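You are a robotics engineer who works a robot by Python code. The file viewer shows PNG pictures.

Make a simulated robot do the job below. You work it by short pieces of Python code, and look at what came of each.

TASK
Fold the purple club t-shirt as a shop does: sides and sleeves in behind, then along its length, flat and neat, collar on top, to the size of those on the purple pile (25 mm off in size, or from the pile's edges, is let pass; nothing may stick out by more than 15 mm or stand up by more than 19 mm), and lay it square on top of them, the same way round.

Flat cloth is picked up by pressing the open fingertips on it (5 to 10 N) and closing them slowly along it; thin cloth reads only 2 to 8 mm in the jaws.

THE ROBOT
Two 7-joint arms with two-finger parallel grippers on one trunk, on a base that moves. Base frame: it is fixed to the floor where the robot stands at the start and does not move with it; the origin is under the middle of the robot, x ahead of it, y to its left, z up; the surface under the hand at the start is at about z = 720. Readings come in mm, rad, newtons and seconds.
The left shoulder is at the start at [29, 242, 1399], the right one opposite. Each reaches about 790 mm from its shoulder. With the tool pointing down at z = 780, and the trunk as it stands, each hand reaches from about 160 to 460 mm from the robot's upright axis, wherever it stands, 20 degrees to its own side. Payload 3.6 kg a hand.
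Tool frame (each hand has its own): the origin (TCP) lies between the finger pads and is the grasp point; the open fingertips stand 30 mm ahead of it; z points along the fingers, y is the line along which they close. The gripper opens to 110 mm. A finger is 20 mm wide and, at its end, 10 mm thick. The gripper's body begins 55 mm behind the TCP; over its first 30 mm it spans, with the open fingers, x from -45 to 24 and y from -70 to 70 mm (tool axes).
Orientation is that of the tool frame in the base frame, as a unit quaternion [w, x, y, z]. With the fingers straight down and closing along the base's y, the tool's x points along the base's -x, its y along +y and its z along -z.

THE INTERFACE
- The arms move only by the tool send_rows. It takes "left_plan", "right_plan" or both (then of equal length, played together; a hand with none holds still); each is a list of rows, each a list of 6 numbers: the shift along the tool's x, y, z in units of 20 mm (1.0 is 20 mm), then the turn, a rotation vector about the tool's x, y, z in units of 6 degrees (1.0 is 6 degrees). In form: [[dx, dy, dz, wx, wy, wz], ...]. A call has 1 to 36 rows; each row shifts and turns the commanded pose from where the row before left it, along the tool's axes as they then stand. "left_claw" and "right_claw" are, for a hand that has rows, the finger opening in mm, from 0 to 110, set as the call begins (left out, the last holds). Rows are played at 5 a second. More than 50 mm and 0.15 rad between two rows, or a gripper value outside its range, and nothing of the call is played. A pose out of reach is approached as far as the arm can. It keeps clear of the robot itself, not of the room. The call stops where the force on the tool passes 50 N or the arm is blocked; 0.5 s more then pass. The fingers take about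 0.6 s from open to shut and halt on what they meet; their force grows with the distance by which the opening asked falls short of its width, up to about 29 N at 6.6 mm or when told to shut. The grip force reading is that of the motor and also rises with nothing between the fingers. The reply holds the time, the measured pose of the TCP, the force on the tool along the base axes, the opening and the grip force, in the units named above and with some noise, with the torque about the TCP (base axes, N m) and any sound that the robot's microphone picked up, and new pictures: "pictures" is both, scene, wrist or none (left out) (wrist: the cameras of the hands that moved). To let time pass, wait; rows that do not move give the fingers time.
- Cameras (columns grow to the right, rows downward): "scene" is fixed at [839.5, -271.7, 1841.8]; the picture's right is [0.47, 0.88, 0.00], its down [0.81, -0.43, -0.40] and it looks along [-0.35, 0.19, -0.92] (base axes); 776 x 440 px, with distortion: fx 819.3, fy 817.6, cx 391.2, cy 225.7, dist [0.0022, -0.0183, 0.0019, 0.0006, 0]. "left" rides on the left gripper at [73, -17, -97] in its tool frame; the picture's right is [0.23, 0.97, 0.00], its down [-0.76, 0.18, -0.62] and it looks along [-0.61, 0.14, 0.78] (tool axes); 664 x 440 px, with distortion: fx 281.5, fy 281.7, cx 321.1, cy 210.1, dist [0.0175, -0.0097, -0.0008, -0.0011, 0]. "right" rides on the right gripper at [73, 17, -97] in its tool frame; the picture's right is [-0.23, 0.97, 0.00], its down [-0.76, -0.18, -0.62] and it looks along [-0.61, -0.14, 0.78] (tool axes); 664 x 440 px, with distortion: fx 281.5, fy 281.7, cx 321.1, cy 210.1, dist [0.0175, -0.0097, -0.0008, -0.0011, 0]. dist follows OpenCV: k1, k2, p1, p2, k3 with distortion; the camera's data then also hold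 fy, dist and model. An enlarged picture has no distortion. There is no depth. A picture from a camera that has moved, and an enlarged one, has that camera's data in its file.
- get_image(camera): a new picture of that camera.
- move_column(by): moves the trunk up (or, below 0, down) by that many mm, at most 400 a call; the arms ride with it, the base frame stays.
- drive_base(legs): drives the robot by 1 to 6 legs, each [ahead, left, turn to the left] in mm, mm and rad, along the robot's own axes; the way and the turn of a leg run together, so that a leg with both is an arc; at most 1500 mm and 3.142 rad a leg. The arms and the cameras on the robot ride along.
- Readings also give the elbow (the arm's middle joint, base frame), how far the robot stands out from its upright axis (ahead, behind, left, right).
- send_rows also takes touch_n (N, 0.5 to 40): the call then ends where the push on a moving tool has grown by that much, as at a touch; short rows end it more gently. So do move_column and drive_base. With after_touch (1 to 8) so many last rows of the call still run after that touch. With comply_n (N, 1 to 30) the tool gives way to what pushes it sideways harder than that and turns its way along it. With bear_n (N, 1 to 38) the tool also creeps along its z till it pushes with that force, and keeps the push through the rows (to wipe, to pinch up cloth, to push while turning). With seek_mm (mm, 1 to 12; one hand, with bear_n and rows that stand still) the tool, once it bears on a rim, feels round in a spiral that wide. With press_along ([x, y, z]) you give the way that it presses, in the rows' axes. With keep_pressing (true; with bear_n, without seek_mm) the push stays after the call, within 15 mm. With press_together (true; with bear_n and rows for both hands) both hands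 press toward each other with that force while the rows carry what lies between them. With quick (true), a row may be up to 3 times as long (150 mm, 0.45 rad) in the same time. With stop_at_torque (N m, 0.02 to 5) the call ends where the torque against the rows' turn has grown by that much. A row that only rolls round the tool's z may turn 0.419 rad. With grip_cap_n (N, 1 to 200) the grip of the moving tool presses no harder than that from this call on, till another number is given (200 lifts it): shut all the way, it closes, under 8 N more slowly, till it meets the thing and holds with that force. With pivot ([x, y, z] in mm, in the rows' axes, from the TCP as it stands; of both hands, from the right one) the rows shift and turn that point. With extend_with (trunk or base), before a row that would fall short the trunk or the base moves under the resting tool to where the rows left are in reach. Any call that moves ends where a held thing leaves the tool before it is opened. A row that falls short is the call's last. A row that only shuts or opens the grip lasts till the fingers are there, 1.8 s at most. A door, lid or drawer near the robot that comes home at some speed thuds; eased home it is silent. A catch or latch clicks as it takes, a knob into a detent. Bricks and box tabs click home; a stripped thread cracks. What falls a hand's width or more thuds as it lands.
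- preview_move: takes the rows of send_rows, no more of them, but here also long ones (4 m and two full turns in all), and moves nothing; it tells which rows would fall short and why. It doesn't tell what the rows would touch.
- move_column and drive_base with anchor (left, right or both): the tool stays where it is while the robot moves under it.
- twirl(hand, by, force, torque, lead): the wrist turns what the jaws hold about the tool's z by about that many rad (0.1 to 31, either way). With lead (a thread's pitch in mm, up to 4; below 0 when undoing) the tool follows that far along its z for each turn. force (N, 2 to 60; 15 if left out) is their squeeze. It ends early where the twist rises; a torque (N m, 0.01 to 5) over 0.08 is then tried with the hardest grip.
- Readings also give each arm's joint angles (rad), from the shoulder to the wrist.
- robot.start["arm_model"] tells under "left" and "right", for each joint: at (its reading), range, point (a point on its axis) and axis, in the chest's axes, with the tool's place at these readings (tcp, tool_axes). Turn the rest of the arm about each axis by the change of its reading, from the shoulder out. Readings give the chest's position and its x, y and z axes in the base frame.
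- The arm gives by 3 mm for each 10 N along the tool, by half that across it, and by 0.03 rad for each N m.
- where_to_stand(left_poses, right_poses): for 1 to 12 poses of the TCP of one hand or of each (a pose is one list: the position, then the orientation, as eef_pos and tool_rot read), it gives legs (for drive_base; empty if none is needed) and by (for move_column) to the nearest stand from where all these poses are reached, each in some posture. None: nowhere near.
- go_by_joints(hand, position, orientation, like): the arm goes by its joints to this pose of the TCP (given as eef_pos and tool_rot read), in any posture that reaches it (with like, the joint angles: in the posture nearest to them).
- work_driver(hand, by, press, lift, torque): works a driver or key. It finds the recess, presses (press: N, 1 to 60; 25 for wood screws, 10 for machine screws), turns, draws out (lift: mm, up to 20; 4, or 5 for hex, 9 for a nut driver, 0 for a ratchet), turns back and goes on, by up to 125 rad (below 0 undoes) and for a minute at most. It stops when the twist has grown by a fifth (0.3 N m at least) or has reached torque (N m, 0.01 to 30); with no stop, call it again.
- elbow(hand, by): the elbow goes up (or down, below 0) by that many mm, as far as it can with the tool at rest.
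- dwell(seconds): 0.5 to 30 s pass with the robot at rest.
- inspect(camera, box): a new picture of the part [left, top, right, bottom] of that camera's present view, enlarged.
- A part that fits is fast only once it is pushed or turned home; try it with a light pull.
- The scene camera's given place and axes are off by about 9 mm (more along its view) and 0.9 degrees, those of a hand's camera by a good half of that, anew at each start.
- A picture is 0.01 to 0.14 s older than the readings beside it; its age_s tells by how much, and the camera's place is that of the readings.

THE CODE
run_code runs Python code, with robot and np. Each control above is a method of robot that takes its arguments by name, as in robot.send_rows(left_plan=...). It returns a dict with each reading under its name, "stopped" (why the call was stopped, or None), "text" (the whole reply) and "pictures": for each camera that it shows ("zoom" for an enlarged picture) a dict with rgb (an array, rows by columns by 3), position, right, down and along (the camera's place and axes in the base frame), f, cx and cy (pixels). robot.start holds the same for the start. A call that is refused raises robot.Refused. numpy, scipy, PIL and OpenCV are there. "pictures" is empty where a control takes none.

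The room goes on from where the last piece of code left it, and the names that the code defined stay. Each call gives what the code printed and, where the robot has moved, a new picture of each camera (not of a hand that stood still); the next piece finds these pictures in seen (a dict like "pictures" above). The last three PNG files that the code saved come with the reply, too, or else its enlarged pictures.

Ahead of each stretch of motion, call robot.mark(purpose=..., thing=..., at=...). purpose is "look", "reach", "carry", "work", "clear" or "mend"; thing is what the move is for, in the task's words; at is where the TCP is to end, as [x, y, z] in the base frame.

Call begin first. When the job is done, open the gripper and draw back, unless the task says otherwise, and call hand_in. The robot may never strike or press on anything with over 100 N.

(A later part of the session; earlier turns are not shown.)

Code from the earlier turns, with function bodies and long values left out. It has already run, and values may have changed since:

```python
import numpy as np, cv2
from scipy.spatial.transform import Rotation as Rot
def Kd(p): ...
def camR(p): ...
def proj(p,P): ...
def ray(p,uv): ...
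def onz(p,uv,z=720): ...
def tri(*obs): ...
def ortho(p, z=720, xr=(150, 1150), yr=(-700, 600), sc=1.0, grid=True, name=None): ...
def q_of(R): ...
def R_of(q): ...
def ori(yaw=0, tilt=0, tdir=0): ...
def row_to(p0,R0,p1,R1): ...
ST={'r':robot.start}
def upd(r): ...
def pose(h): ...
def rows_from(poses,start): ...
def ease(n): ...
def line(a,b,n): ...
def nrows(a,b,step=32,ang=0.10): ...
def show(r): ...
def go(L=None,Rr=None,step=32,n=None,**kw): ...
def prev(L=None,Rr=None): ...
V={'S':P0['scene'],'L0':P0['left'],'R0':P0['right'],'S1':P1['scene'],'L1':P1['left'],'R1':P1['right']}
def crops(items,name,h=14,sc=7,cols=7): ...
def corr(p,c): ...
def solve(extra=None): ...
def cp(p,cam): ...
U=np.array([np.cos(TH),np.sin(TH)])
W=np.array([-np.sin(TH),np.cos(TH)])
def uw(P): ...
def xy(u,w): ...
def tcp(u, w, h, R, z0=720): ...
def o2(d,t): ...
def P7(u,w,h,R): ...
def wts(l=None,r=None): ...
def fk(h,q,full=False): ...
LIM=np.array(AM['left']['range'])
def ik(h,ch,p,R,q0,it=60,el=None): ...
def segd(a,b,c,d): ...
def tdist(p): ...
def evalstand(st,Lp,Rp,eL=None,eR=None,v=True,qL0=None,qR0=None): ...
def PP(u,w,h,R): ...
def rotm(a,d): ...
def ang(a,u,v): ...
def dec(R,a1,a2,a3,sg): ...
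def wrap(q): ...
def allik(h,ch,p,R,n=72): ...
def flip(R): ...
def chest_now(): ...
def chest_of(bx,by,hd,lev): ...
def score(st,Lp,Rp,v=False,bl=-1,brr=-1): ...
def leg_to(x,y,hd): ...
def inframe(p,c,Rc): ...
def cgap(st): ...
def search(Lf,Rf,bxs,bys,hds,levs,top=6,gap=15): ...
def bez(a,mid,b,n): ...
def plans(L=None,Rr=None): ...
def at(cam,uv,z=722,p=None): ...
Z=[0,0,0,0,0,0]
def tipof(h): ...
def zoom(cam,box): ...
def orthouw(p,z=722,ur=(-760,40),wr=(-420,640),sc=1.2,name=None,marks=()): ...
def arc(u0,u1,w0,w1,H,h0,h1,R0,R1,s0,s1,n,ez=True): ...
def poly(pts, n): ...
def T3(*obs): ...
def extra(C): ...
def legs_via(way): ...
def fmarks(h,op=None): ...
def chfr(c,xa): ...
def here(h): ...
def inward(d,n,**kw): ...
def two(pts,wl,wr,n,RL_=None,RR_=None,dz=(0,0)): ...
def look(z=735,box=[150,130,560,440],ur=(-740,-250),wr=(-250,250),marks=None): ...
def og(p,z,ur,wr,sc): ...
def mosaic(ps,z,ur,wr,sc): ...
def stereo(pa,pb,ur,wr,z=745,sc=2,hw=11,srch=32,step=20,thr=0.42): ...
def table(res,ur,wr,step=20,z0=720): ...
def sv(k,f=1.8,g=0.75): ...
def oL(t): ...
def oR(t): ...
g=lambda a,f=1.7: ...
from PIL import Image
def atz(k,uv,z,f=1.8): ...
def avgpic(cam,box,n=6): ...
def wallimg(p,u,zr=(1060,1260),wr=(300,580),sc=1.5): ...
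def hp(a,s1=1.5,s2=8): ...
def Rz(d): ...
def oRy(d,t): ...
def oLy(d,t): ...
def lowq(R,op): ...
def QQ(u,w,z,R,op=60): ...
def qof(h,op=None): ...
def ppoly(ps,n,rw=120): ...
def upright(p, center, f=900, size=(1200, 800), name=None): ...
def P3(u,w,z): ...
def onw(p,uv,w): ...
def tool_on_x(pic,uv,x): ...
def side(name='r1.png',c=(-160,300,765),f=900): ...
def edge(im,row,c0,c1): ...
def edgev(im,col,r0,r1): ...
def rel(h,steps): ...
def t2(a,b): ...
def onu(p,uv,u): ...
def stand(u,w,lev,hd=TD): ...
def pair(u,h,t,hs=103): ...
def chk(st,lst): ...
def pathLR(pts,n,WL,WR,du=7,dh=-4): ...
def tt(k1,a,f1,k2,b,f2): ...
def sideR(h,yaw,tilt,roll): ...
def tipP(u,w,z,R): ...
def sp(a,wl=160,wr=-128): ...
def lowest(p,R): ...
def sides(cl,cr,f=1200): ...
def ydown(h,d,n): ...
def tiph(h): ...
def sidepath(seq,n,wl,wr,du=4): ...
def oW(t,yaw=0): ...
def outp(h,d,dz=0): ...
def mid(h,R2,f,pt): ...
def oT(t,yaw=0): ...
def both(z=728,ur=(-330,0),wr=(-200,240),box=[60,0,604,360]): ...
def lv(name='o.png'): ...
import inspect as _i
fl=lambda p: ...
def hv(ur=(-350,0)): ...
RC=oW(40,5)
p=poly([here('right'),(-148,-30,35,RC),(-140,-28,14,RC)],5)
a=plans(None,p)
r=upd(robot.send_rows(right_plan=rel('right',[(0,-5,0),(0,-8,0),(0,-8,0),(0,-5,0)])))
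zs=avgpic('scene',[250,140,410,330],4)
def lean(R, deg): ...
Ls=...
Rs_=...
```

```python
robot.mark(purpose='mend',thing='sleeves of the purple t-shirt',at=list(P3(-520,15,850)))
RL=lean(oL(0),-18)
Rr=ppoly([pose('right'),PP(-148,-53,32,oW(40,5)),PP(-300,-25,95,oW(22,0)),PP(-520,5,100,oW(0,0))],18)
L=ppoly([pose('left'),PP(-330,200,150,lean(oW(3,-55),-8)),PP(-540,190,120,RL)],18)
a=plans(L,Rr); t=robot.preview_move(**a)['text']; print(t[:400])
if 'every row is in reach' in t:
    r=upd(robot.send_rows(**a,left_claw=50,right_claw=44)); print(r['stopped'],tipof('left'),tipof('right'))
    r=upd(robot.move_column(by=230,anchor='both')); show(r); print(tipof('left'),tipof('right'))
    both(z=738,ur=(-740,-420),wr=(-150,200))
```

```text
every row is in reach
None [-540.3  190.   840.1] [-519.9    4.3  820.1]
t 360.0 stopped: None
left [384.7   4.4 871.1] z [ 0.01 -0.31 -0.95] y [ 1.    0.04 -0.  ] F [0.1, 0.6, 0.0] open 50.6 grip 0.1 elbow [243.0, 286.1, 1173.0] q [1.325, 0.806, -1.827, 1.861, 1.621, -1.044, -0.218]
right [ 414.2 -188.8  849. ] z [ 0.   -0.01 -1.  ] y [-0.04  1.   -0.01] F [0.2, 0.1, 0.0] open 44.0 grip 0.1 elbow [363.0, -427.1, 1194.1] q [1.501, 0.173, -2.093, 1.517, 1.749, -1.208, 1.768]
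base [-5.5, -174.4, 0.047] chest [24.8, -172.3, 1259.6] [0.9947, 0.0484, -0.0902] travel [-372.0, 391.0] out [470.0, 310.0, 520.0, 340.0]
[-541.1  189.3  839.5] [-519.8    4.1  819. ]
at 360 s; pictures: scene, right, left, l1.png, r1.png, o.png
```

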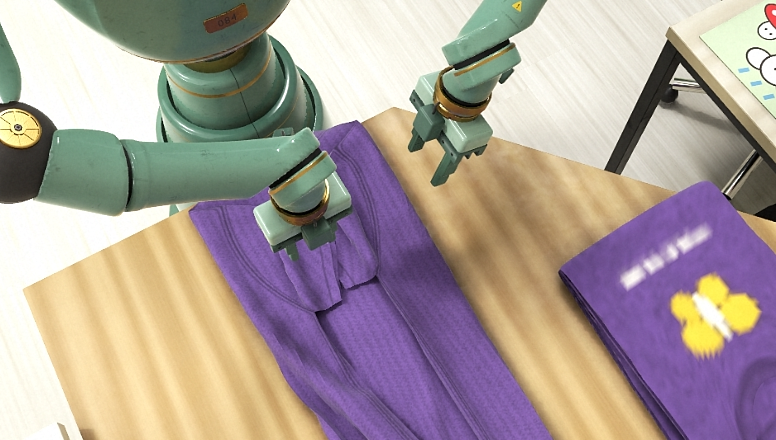

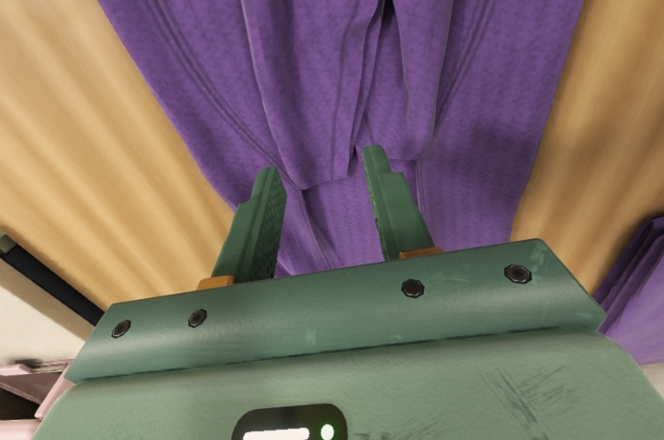

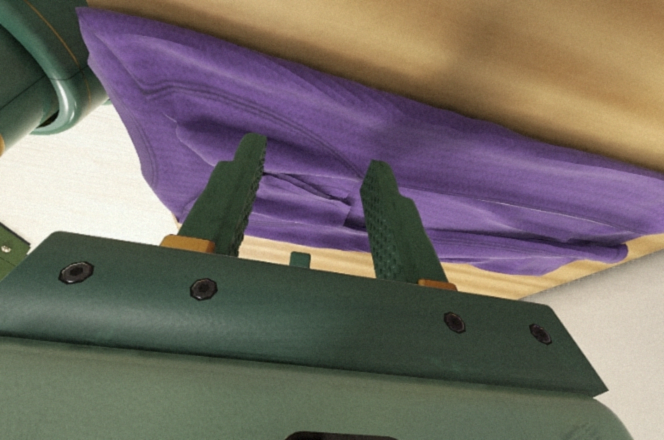

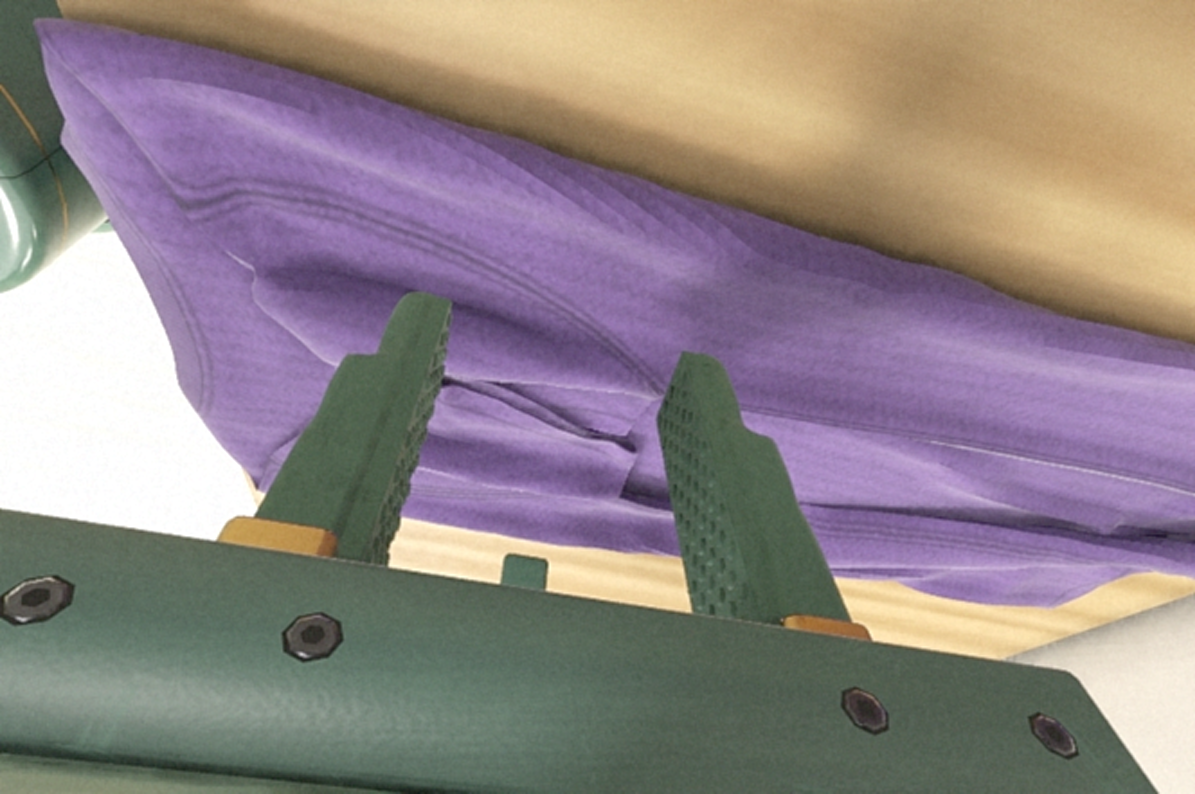

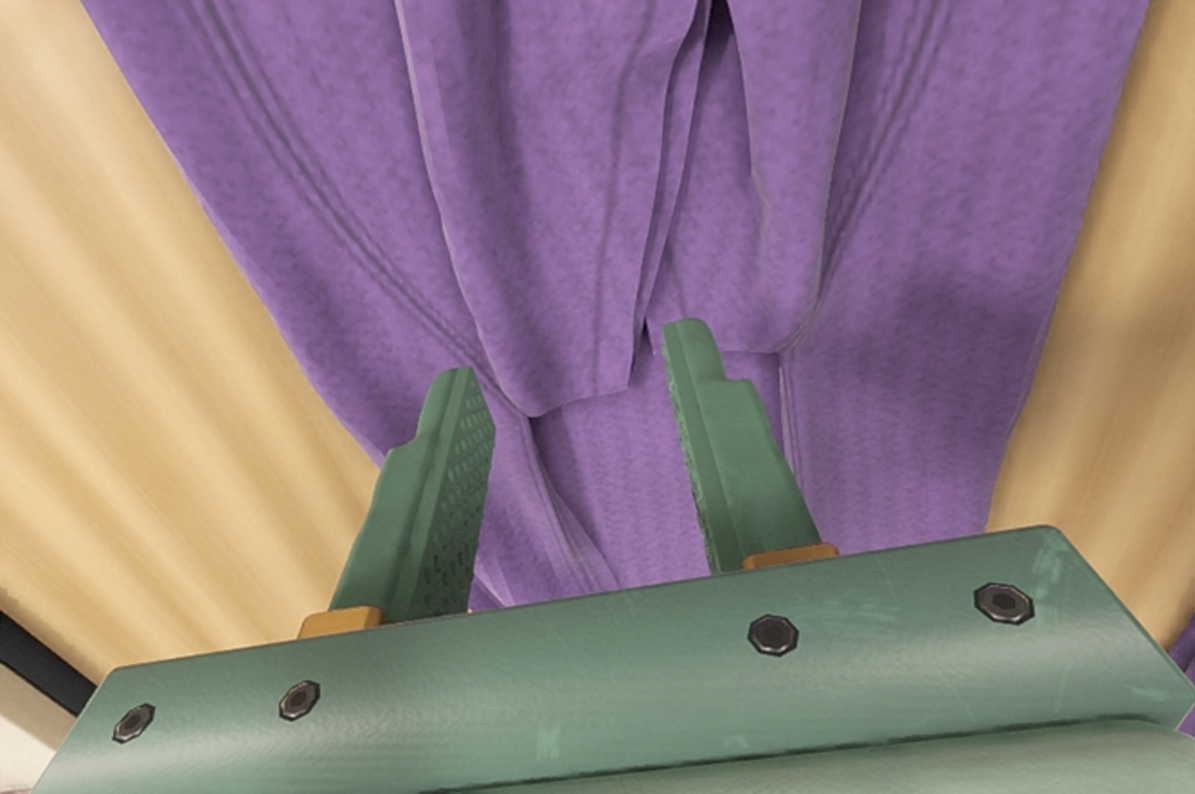

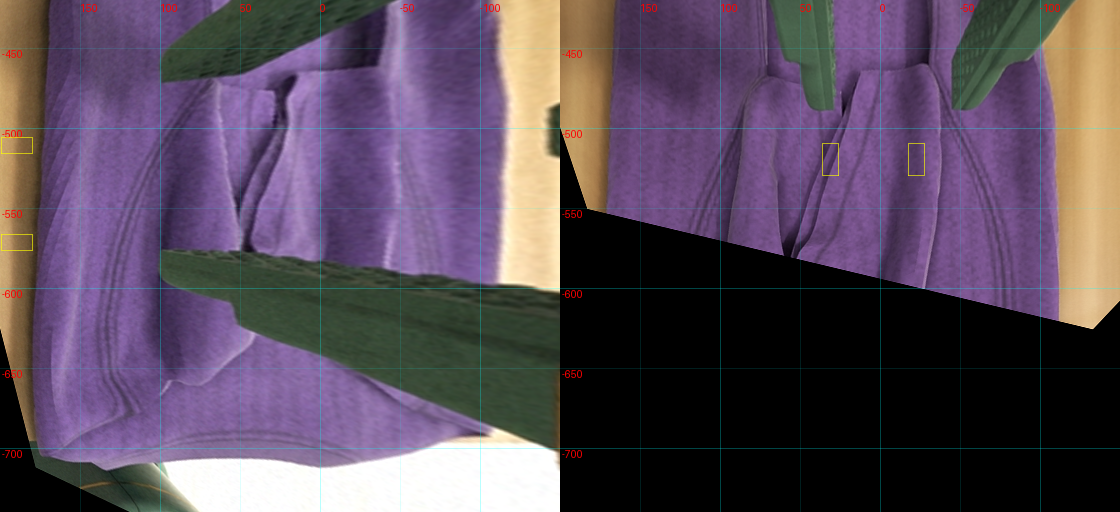

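```python
zs=look(z=728,box=[150,60,640,440],ur=(-770,-150),wr=(-220,280),marks=[[(-720,162),(-50,162)],[(-720,-106),(-50,-106)]])
V['s2']=dict(V['s'])
def f_(k,u,w,z=738): return proj(V[k],P3(u,w,z))[0]
def t2(k1,a,k2,b):
    X,e=tri((V[k1],f_(k1,*a)),(V[k2],f_(k2,*b))); return np.r_[uw(X),X[2]].round(0).tolist(),[np.round(x,1).tolist() for x in e]
print('R cuff bottom',t2('s',(-462,7),'r1',(-464,12)),t2('l1',(-466,15),'r1',(-464,12)))
print('L armpit',t2('s',(-471,66),'r1',(-467,71)))
print('L cuff bottom',t2('s',(-473,20),'l1',(-477,28)))
print('R armpit',t2('s',(-466,-35),'r1',(-459,-31)))
print('L pleat top',t2('s',(-665,77),'l1',(-660,75)))
V['l2']=avgpic('left',[150,100,400,266],4);V['l2']['rgb']=V['l2']['rgb'].astype(np.uint8)
upright(V['l2'],P3(-560,30,735),f=1400,size=(1200,600),name='l1.png');
```

```text
R cuff bottom ([-463.0, 10.0, 735.0], [[3.6, -1.4], [-3.2, 0.1]]) ([-464.0, 12.0, 737.0], [[0.8, 0.7], [-0.1, -1.4]])
L armpit ([-470.0, 68.0, 742.0], [[3.0, -2.2], [-3.6, 0.6]])
L cuff bottom ([-475.0, 21.0, 732.0], [[0.1, 0.0], [-0.0, 0.0]])
R armpit ([-463.0, -32.0, 743.0], [[4.9, -1.0], [-4.1, -0.2]])
L pleat top ([-661.0, 76.0, 740.0], [[1.5, 3.1], [-3.1, 0.4]])
at 360 s; pictures: o.png, z.png, l1.png
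```

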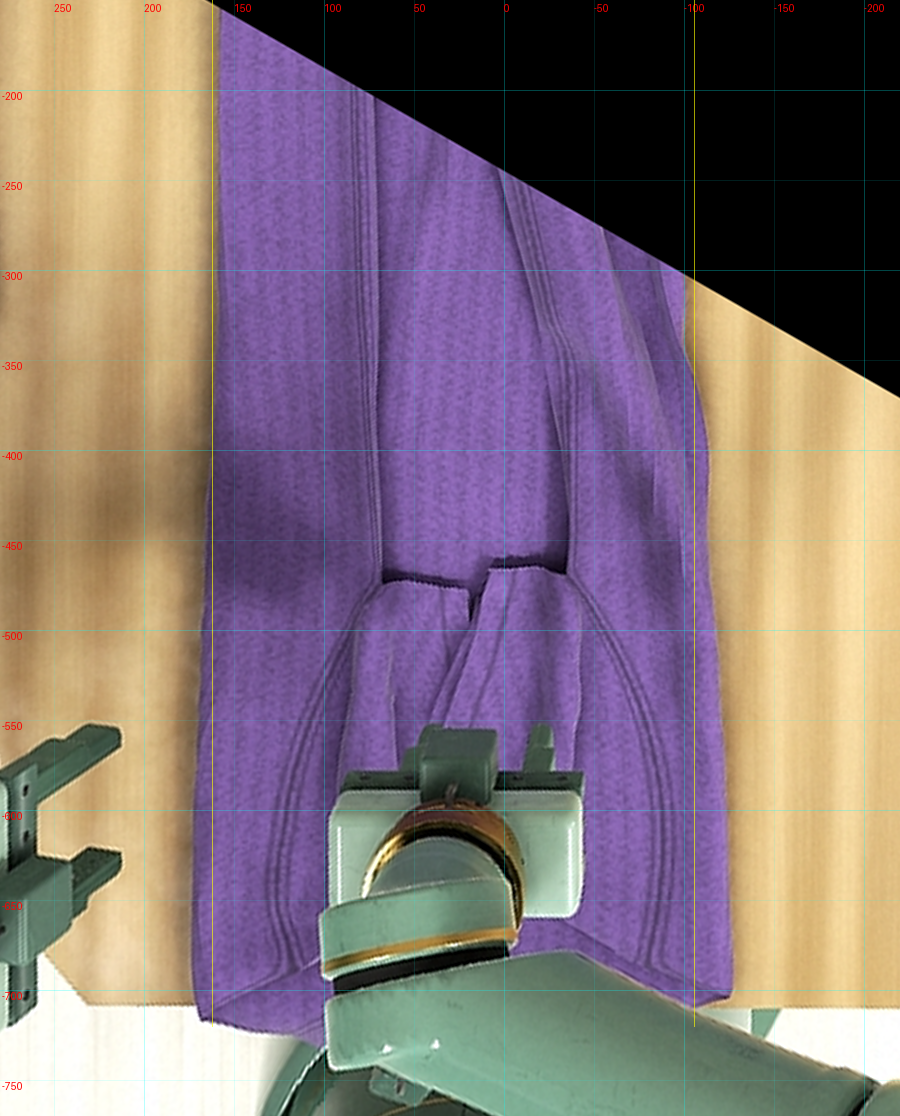

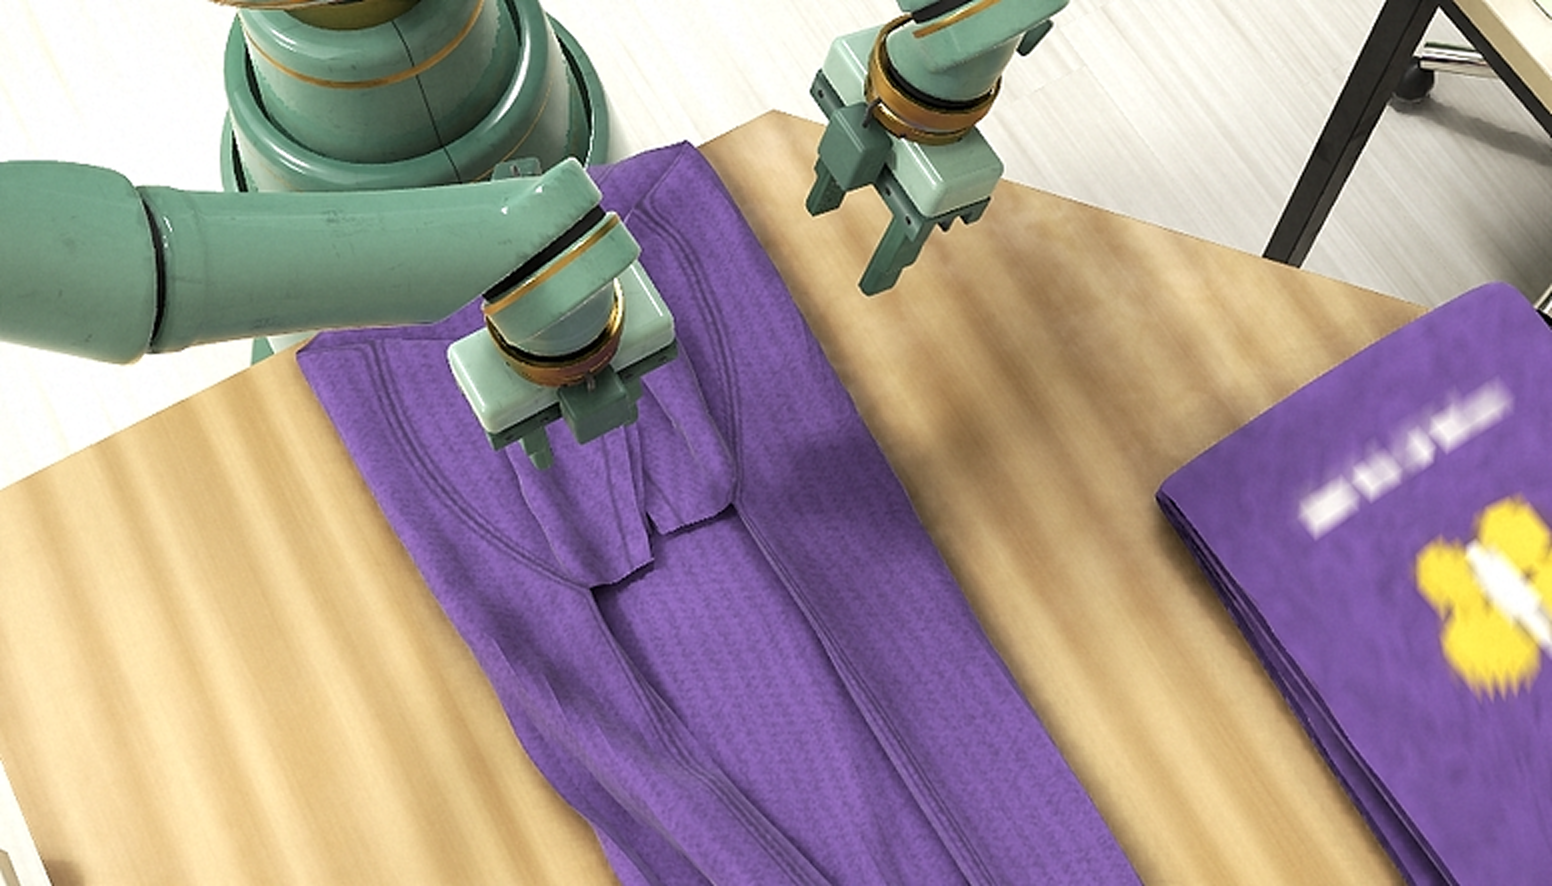

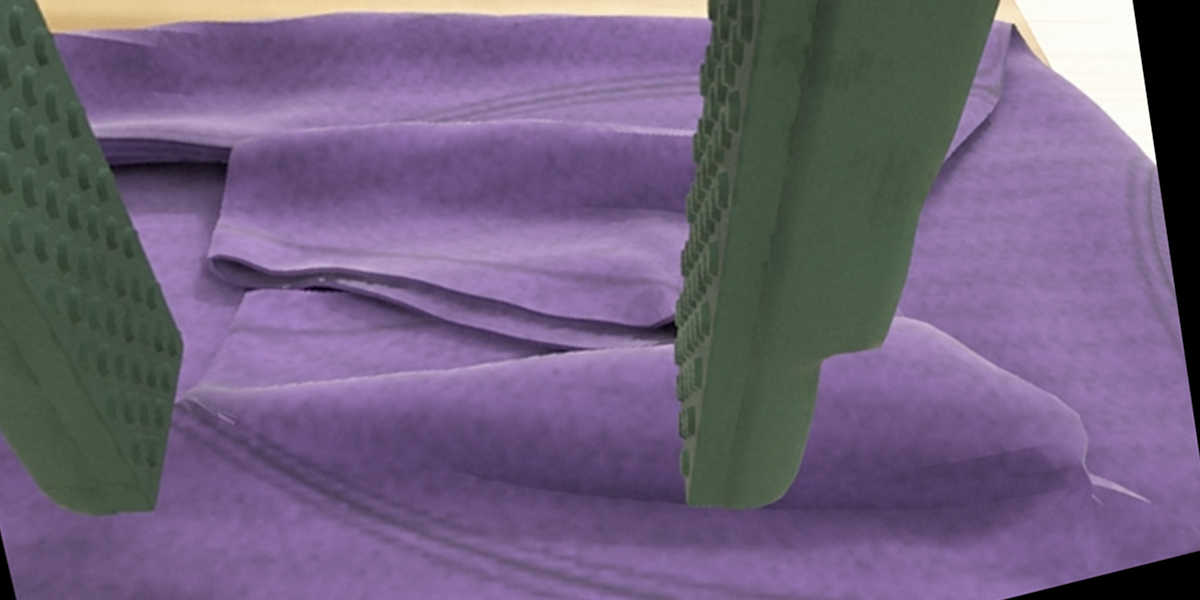

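```python
robot.mark(purpose='reach',thing='right cuff of the purple t-shirt',at=list(P3(-565,32,759)))
R0=oW(0,8)
Rr=ppoly([pose('right'),PP(-558,28,55,R0),PP(-565,32,28,R0),PP(-565,32,9,R0)],9)
a=plans(None,Rr); t=robot.preview_move(**a)['text']; print(t[:400])
r=upd(robot.send_rows(**a,right_claw=42)); print(r['stopped'],tipof('right'),r['right_wrist_force'])
def sv2():
    V['l2']=avgpic('left',[150,100,400,266],3);V['l2']['rgb']=V['l2']['rgb'].astype(np.uint8)
    upright(V['l2'],P3(-560,30,745),f=1400,size=(1200,600),name='l1.png')
    V['r1']=zoom('right',[130,0,530,265]); Image.fromarray(cv2.resize(V['r1']['rgb'][::-1,::-1].copy(),None,fx=1.6,fy=1.6)).save('r1.png')
sv2()
```

```text
every row is in reach
None [-564.8   32.4  729.9] [0.2, -0.1, 0.2]
at 362 s; pictures: scene, right, l1.png, r1.png
```

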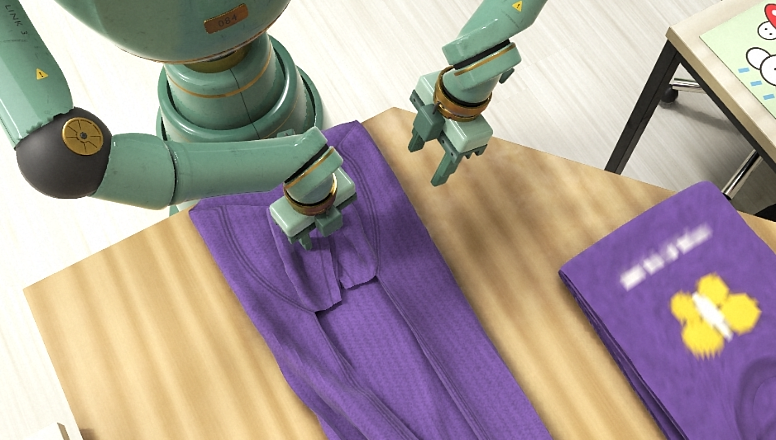

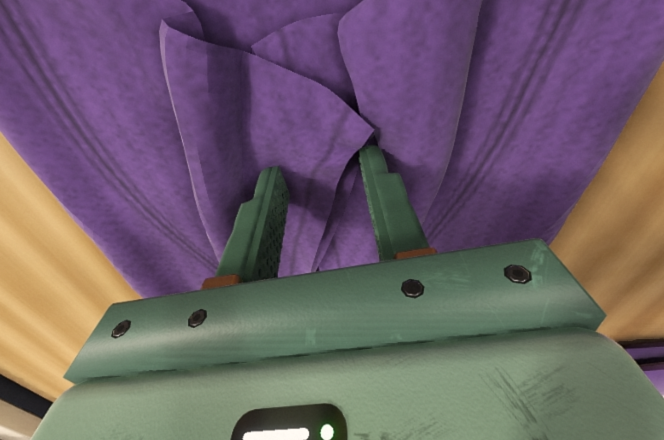

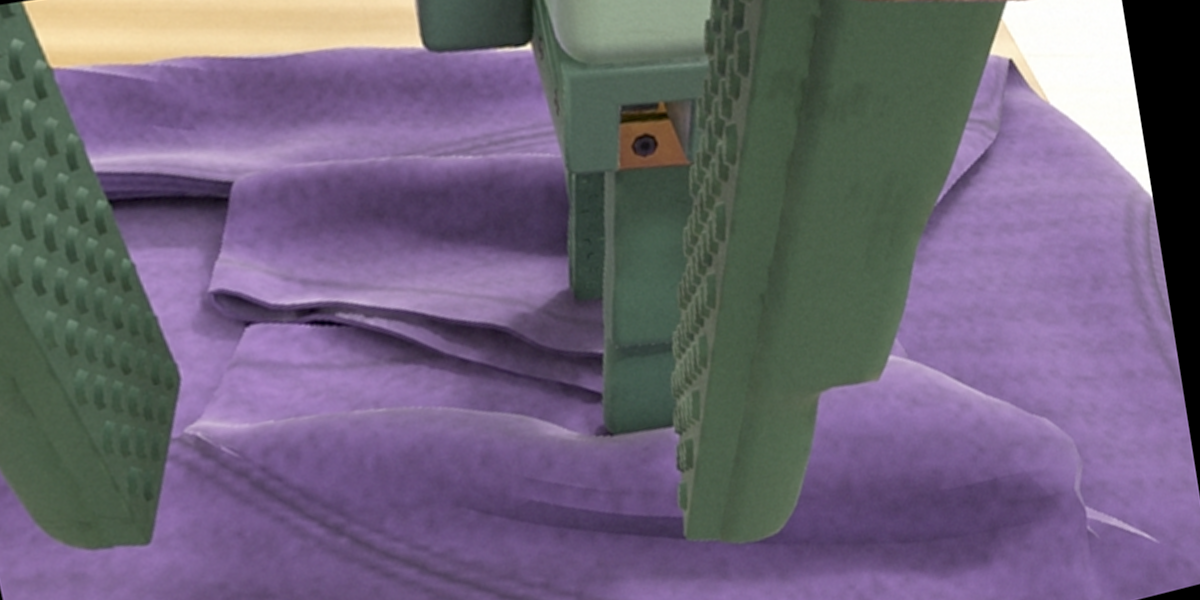

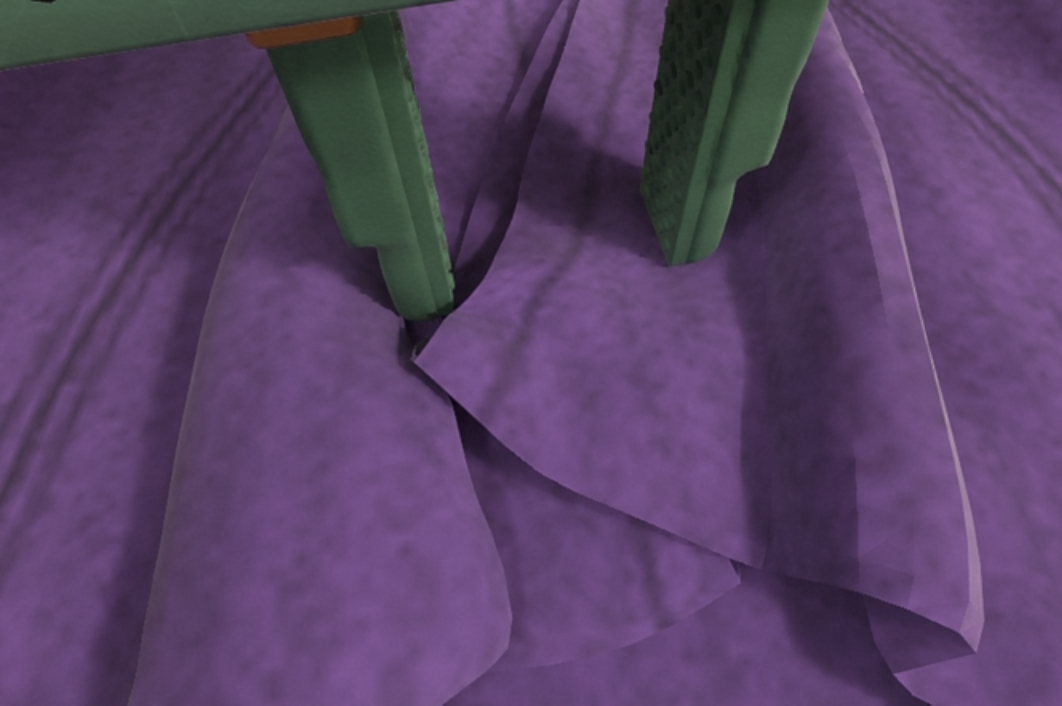

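```python
robot.mark(purpose='work',thing='right sleeve of the purple t-shirt',at=list(P3(-568,20,800)))
r=upd(robot.send_rows(right_plan=Z*6 if len(Z)==1 else [[0]*6]*6,right_claw=0,grip_cap_n=25)); print(r['stopped'],r['right_opening'],r['right_grip_force'])
p=poly([here('right'),(-566,30,25,R0),(-568,22,50,R0)],5)
r=upd(robot.send_rows(**plans(None,p))); print(r['stopped'],tipof('right'),r['right_opening'],r['right_wrist_force'])
sv2()
```

```text
None 3.0 28.9
None [-568.5   21.8  769.2] 3.0 [0.4, -0.1, 0.1]
at 366 s; pictures: scene, right, l1.png, r1.png
```

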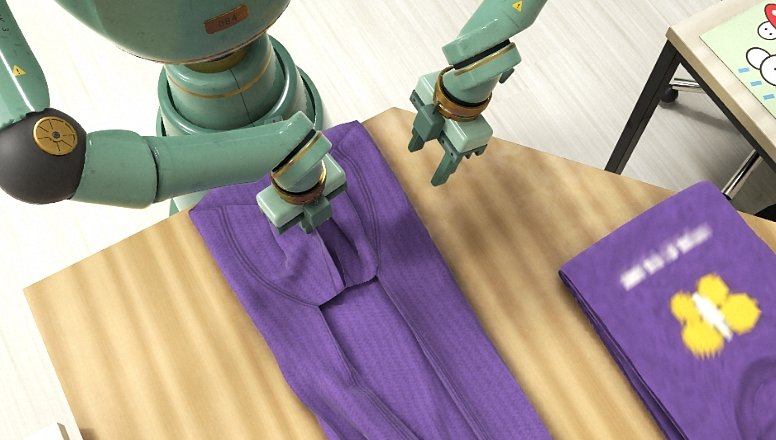

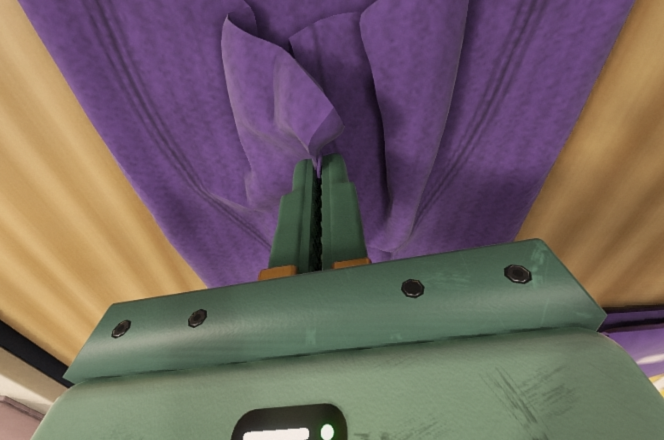

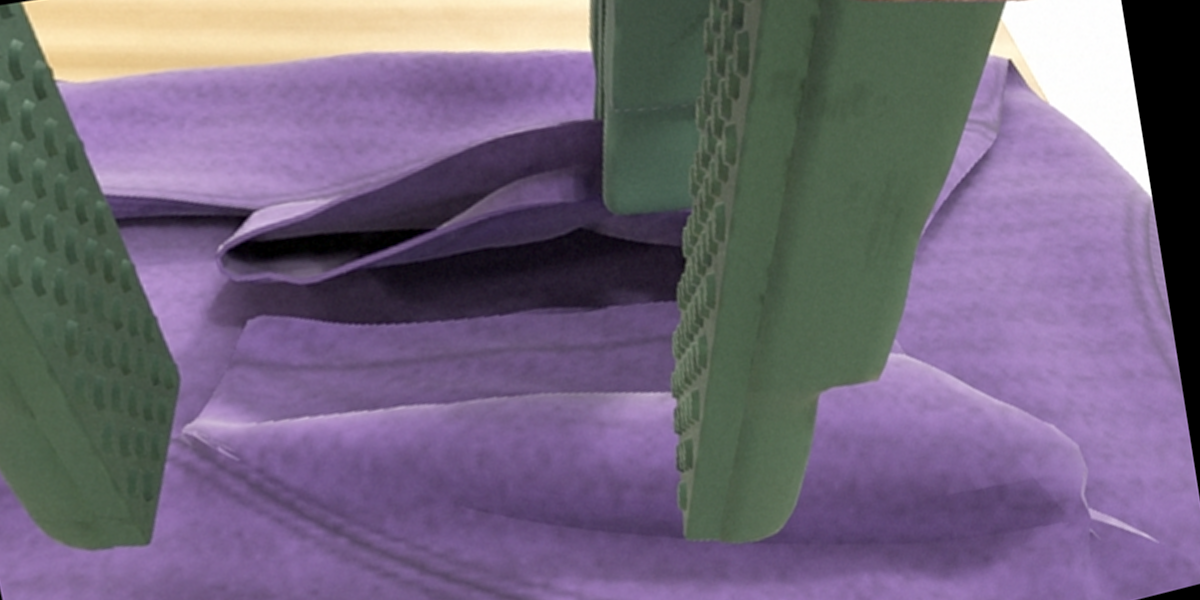

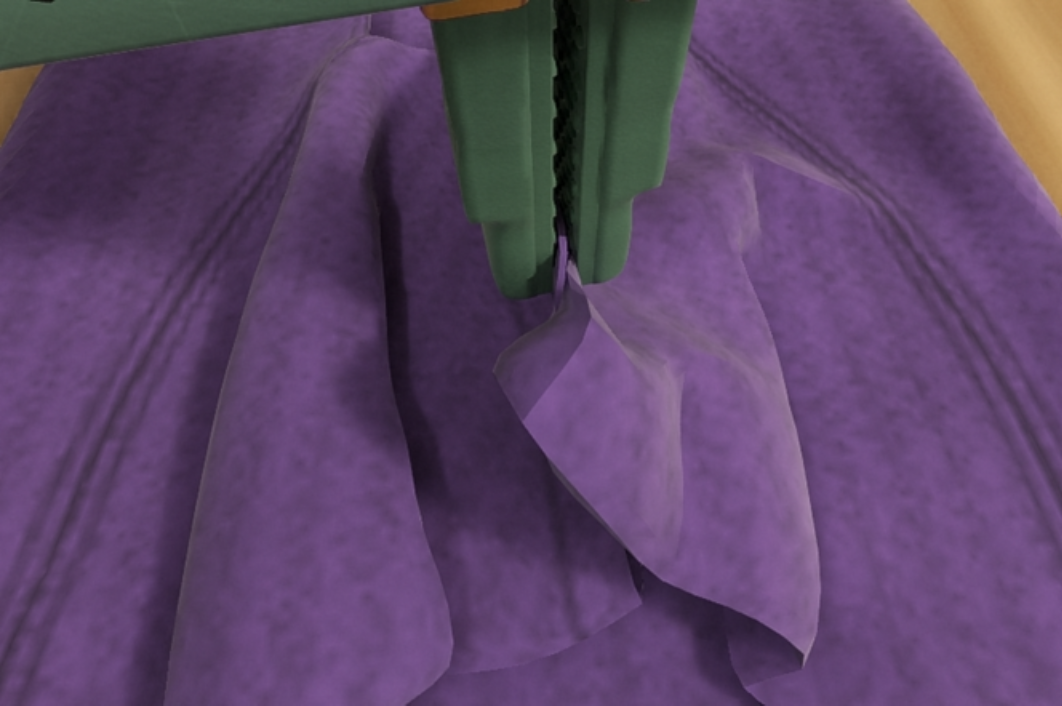

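```python
robot.mark(purpose='reach',thing='left cuff of the purple t-shirt, right sleeve held up',at=list(P3(-620,14,775)))
RU=lean(oW(0,4),18); RL0=lean(oLy(-8,0),-6)
print(RL0[:,1]@np.r_[U,0],RL0[:,1]@np.r_[W,0])
Rr=ppoly([pose('right'),PP(-574,-20,115,lean(oW(0,6),8)),PP(-578,-70,158,RU),PP(-580,-105,170,RU)],14)
L=ppoly([pose('left'),PP(-585,130,95,lean(oLy(-4,0),-14)),PP(-620,25,45,RL0),PP(-620,15,28,RL0)],14)
L=[pose('left')]*3+L; Rr=Rr+[Rr[-1]]*3
print(score(stand(-938,37,-140),L[3::4],Rr[3::4],v=True,bl=0,brr=0))
a=plans(L,Rr); t=robot.preview_move(**a)['text']; print(t[:400])
if 'every row is in reach' in t:
    r=upd(robot.send_rows(**a,left_claw=40)); print(r['stopped'],tipof('left'),tipof('right'),r['right_opening'],r['right_wrist_force'])
    V['l1']=zoom('left',[100,0,560,305]); sv('l1',1.8); orthouw(V['l1'],z=729,ur=(-720,-520),wr=(-130,120),sc=4,name='o.png',marks=fmarks('left'))
```

```text
0.99026806874157 -0.13841069615108428
  L ext 395 [ 1.5  0.8 -2.1  1.9  1.6 -0.9 -0.1] [ 272.  276. 1203.] | R ext 428 [ 1.5  0.2 -2.2  1.8  1.5 -1.1  1.8] [ 367. -453. 1190.] | arms 199 trunk 356
  L ext 384 [ 1.5  0.6 -2.1  2.   1.4 -0.9  0.1] [ 303.  232. 1192.] | R ext 376 [ 1.6  0.5 -2.1  2.   1.5 -1.   1.8] [ 350. -533. 1215.] | arms 194 trunk 364
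  L ext 411 [ 1.4  0.3 -2.2  1.8  1.3 -1.   0.4] [ 331.  150. 1164.] | R ext 345 [ 1.6  0.8 -2.1  2.1  1.5 -1.   1.6] [ 309. -605. 1223.] | arms 187 trunk 327
  L ext 450 [ 1.3  0.1 -2.1  1.7  1.4 -1.1  0.4] [ 329.   90. 1130.] | R ext 340 [ 1.6  0.8 -2.1  2.1  1.6 -1.   1.5] [ 299. -618. 1234.] | arms 156 trunk 308
0.3670419522468397
every row is in reach
None [-620.    15.   747.6] [-579.6 -106.1  889.9] 3.0 [0.5, 0.0, -0.7]
at 370 s; pictures: scene, right, left, l1.png, o.png
```

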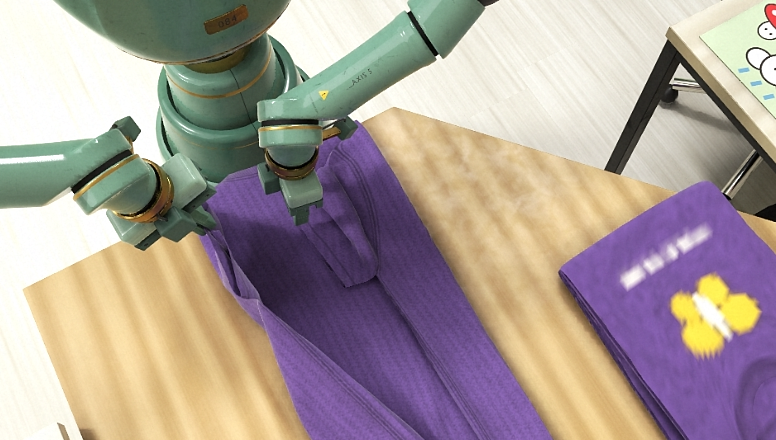

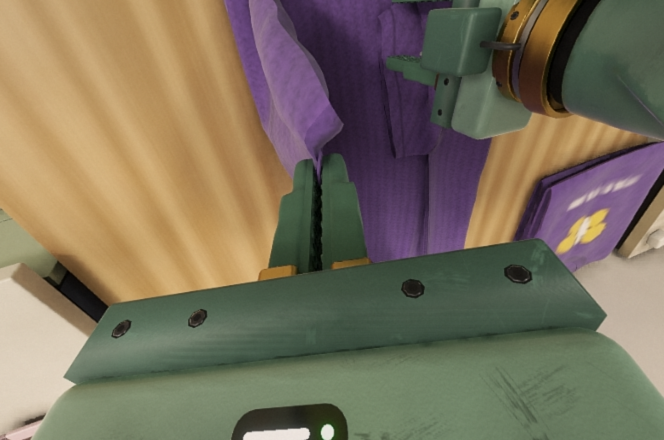

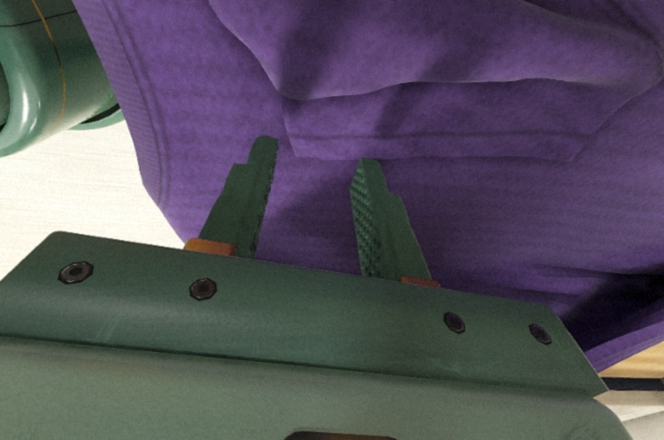

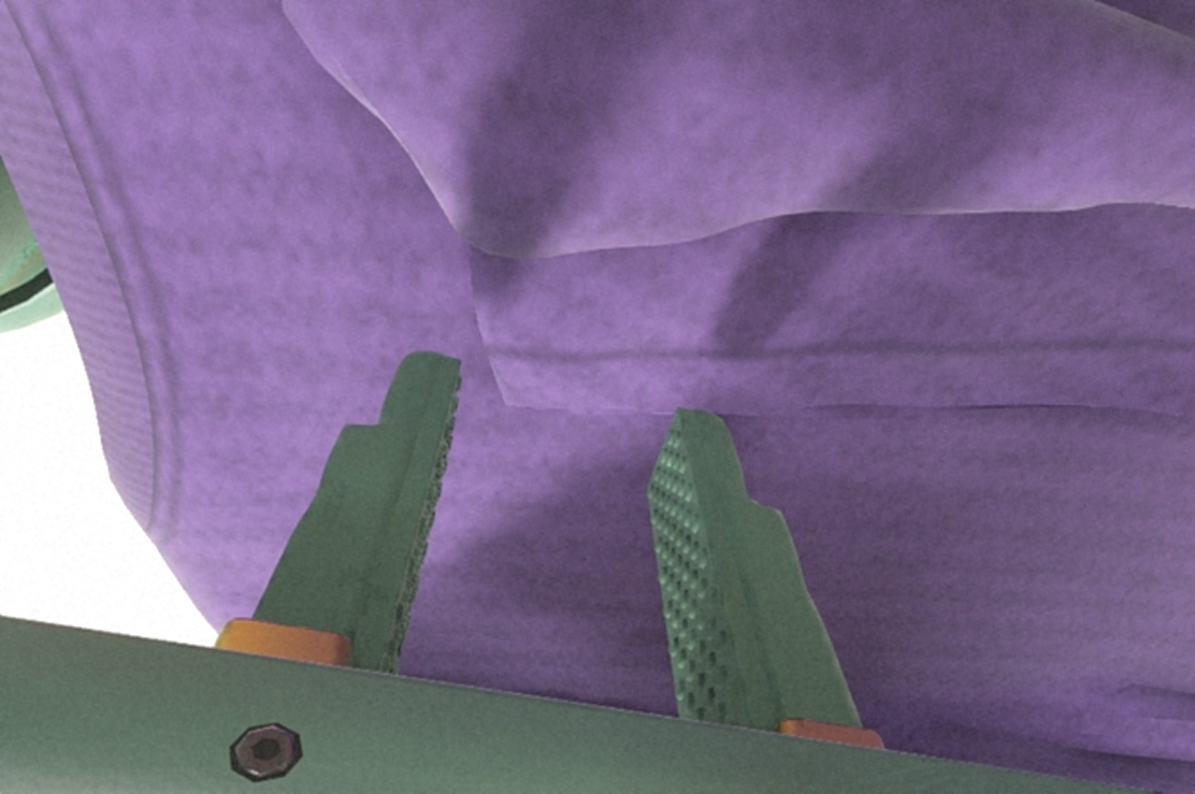

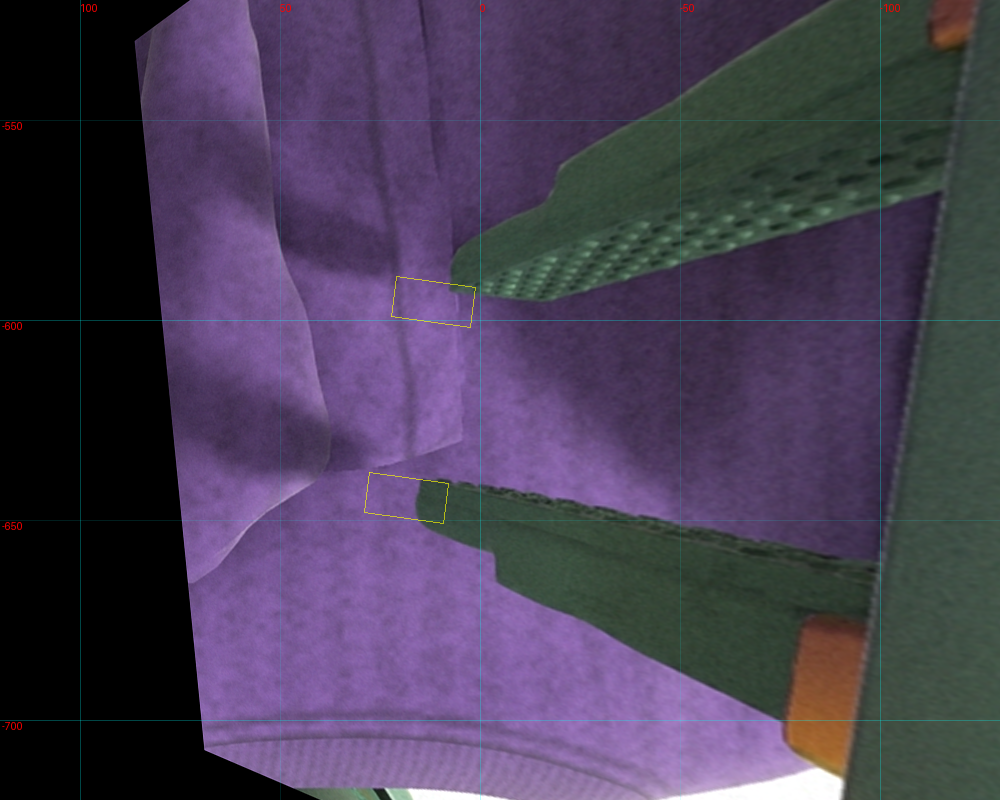

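```python
robot.mark(purpose='reach',thing='left cuff of the purple t-shirt',at=list(P3(-624,18,755)))
RL1=lean(oLy(6,0),-6)
p=poly([here('left'),(-624,18,14,RL1),(-624,18,4.0,RL1)],5)
r=upd(robot.send_rows(**plans(p,None))); print(r['stopped'],tipof('left'),r['left_wrist_force'])
r=upd(robot.send_rows(left_plan=[[0]*6]*6,left_claw=0,grip_cap_n=25)); print(r['stopped'],r['left_opening'],r['left_grip_force'],r['left_wrist_force'])
robot.mark(purpose='work',thing='left sleeve of the purple t-shirt',at=list(P3(-620,10,790)))
p=poly([here('left'),(-623,17,20,RL1),(-620,10,40,RL1)],5)
r=upd(robot.send_rows(**plans(p,None))); print(r['stopped'],tipof('left'),r['left_opening'],r['left_wrist_force'])
V['l1']=zoom('left',[100,0,560,305]); sv('l1',1.8); V['r1']=zoom('right',[250,0,550,200]); sv('r1',1.6)
```

```text
None [-623.8   18.3  725.3] [0.5, 0.0, 2.4]
None 3.4 29.6 [0.3, 1.1, 3.6]
None [-620.1    9.9  759.4] 3.4 [0.3, 0.5, -0.2]
at 375 s; pictures: scene, left, l1.png, r1.png
```

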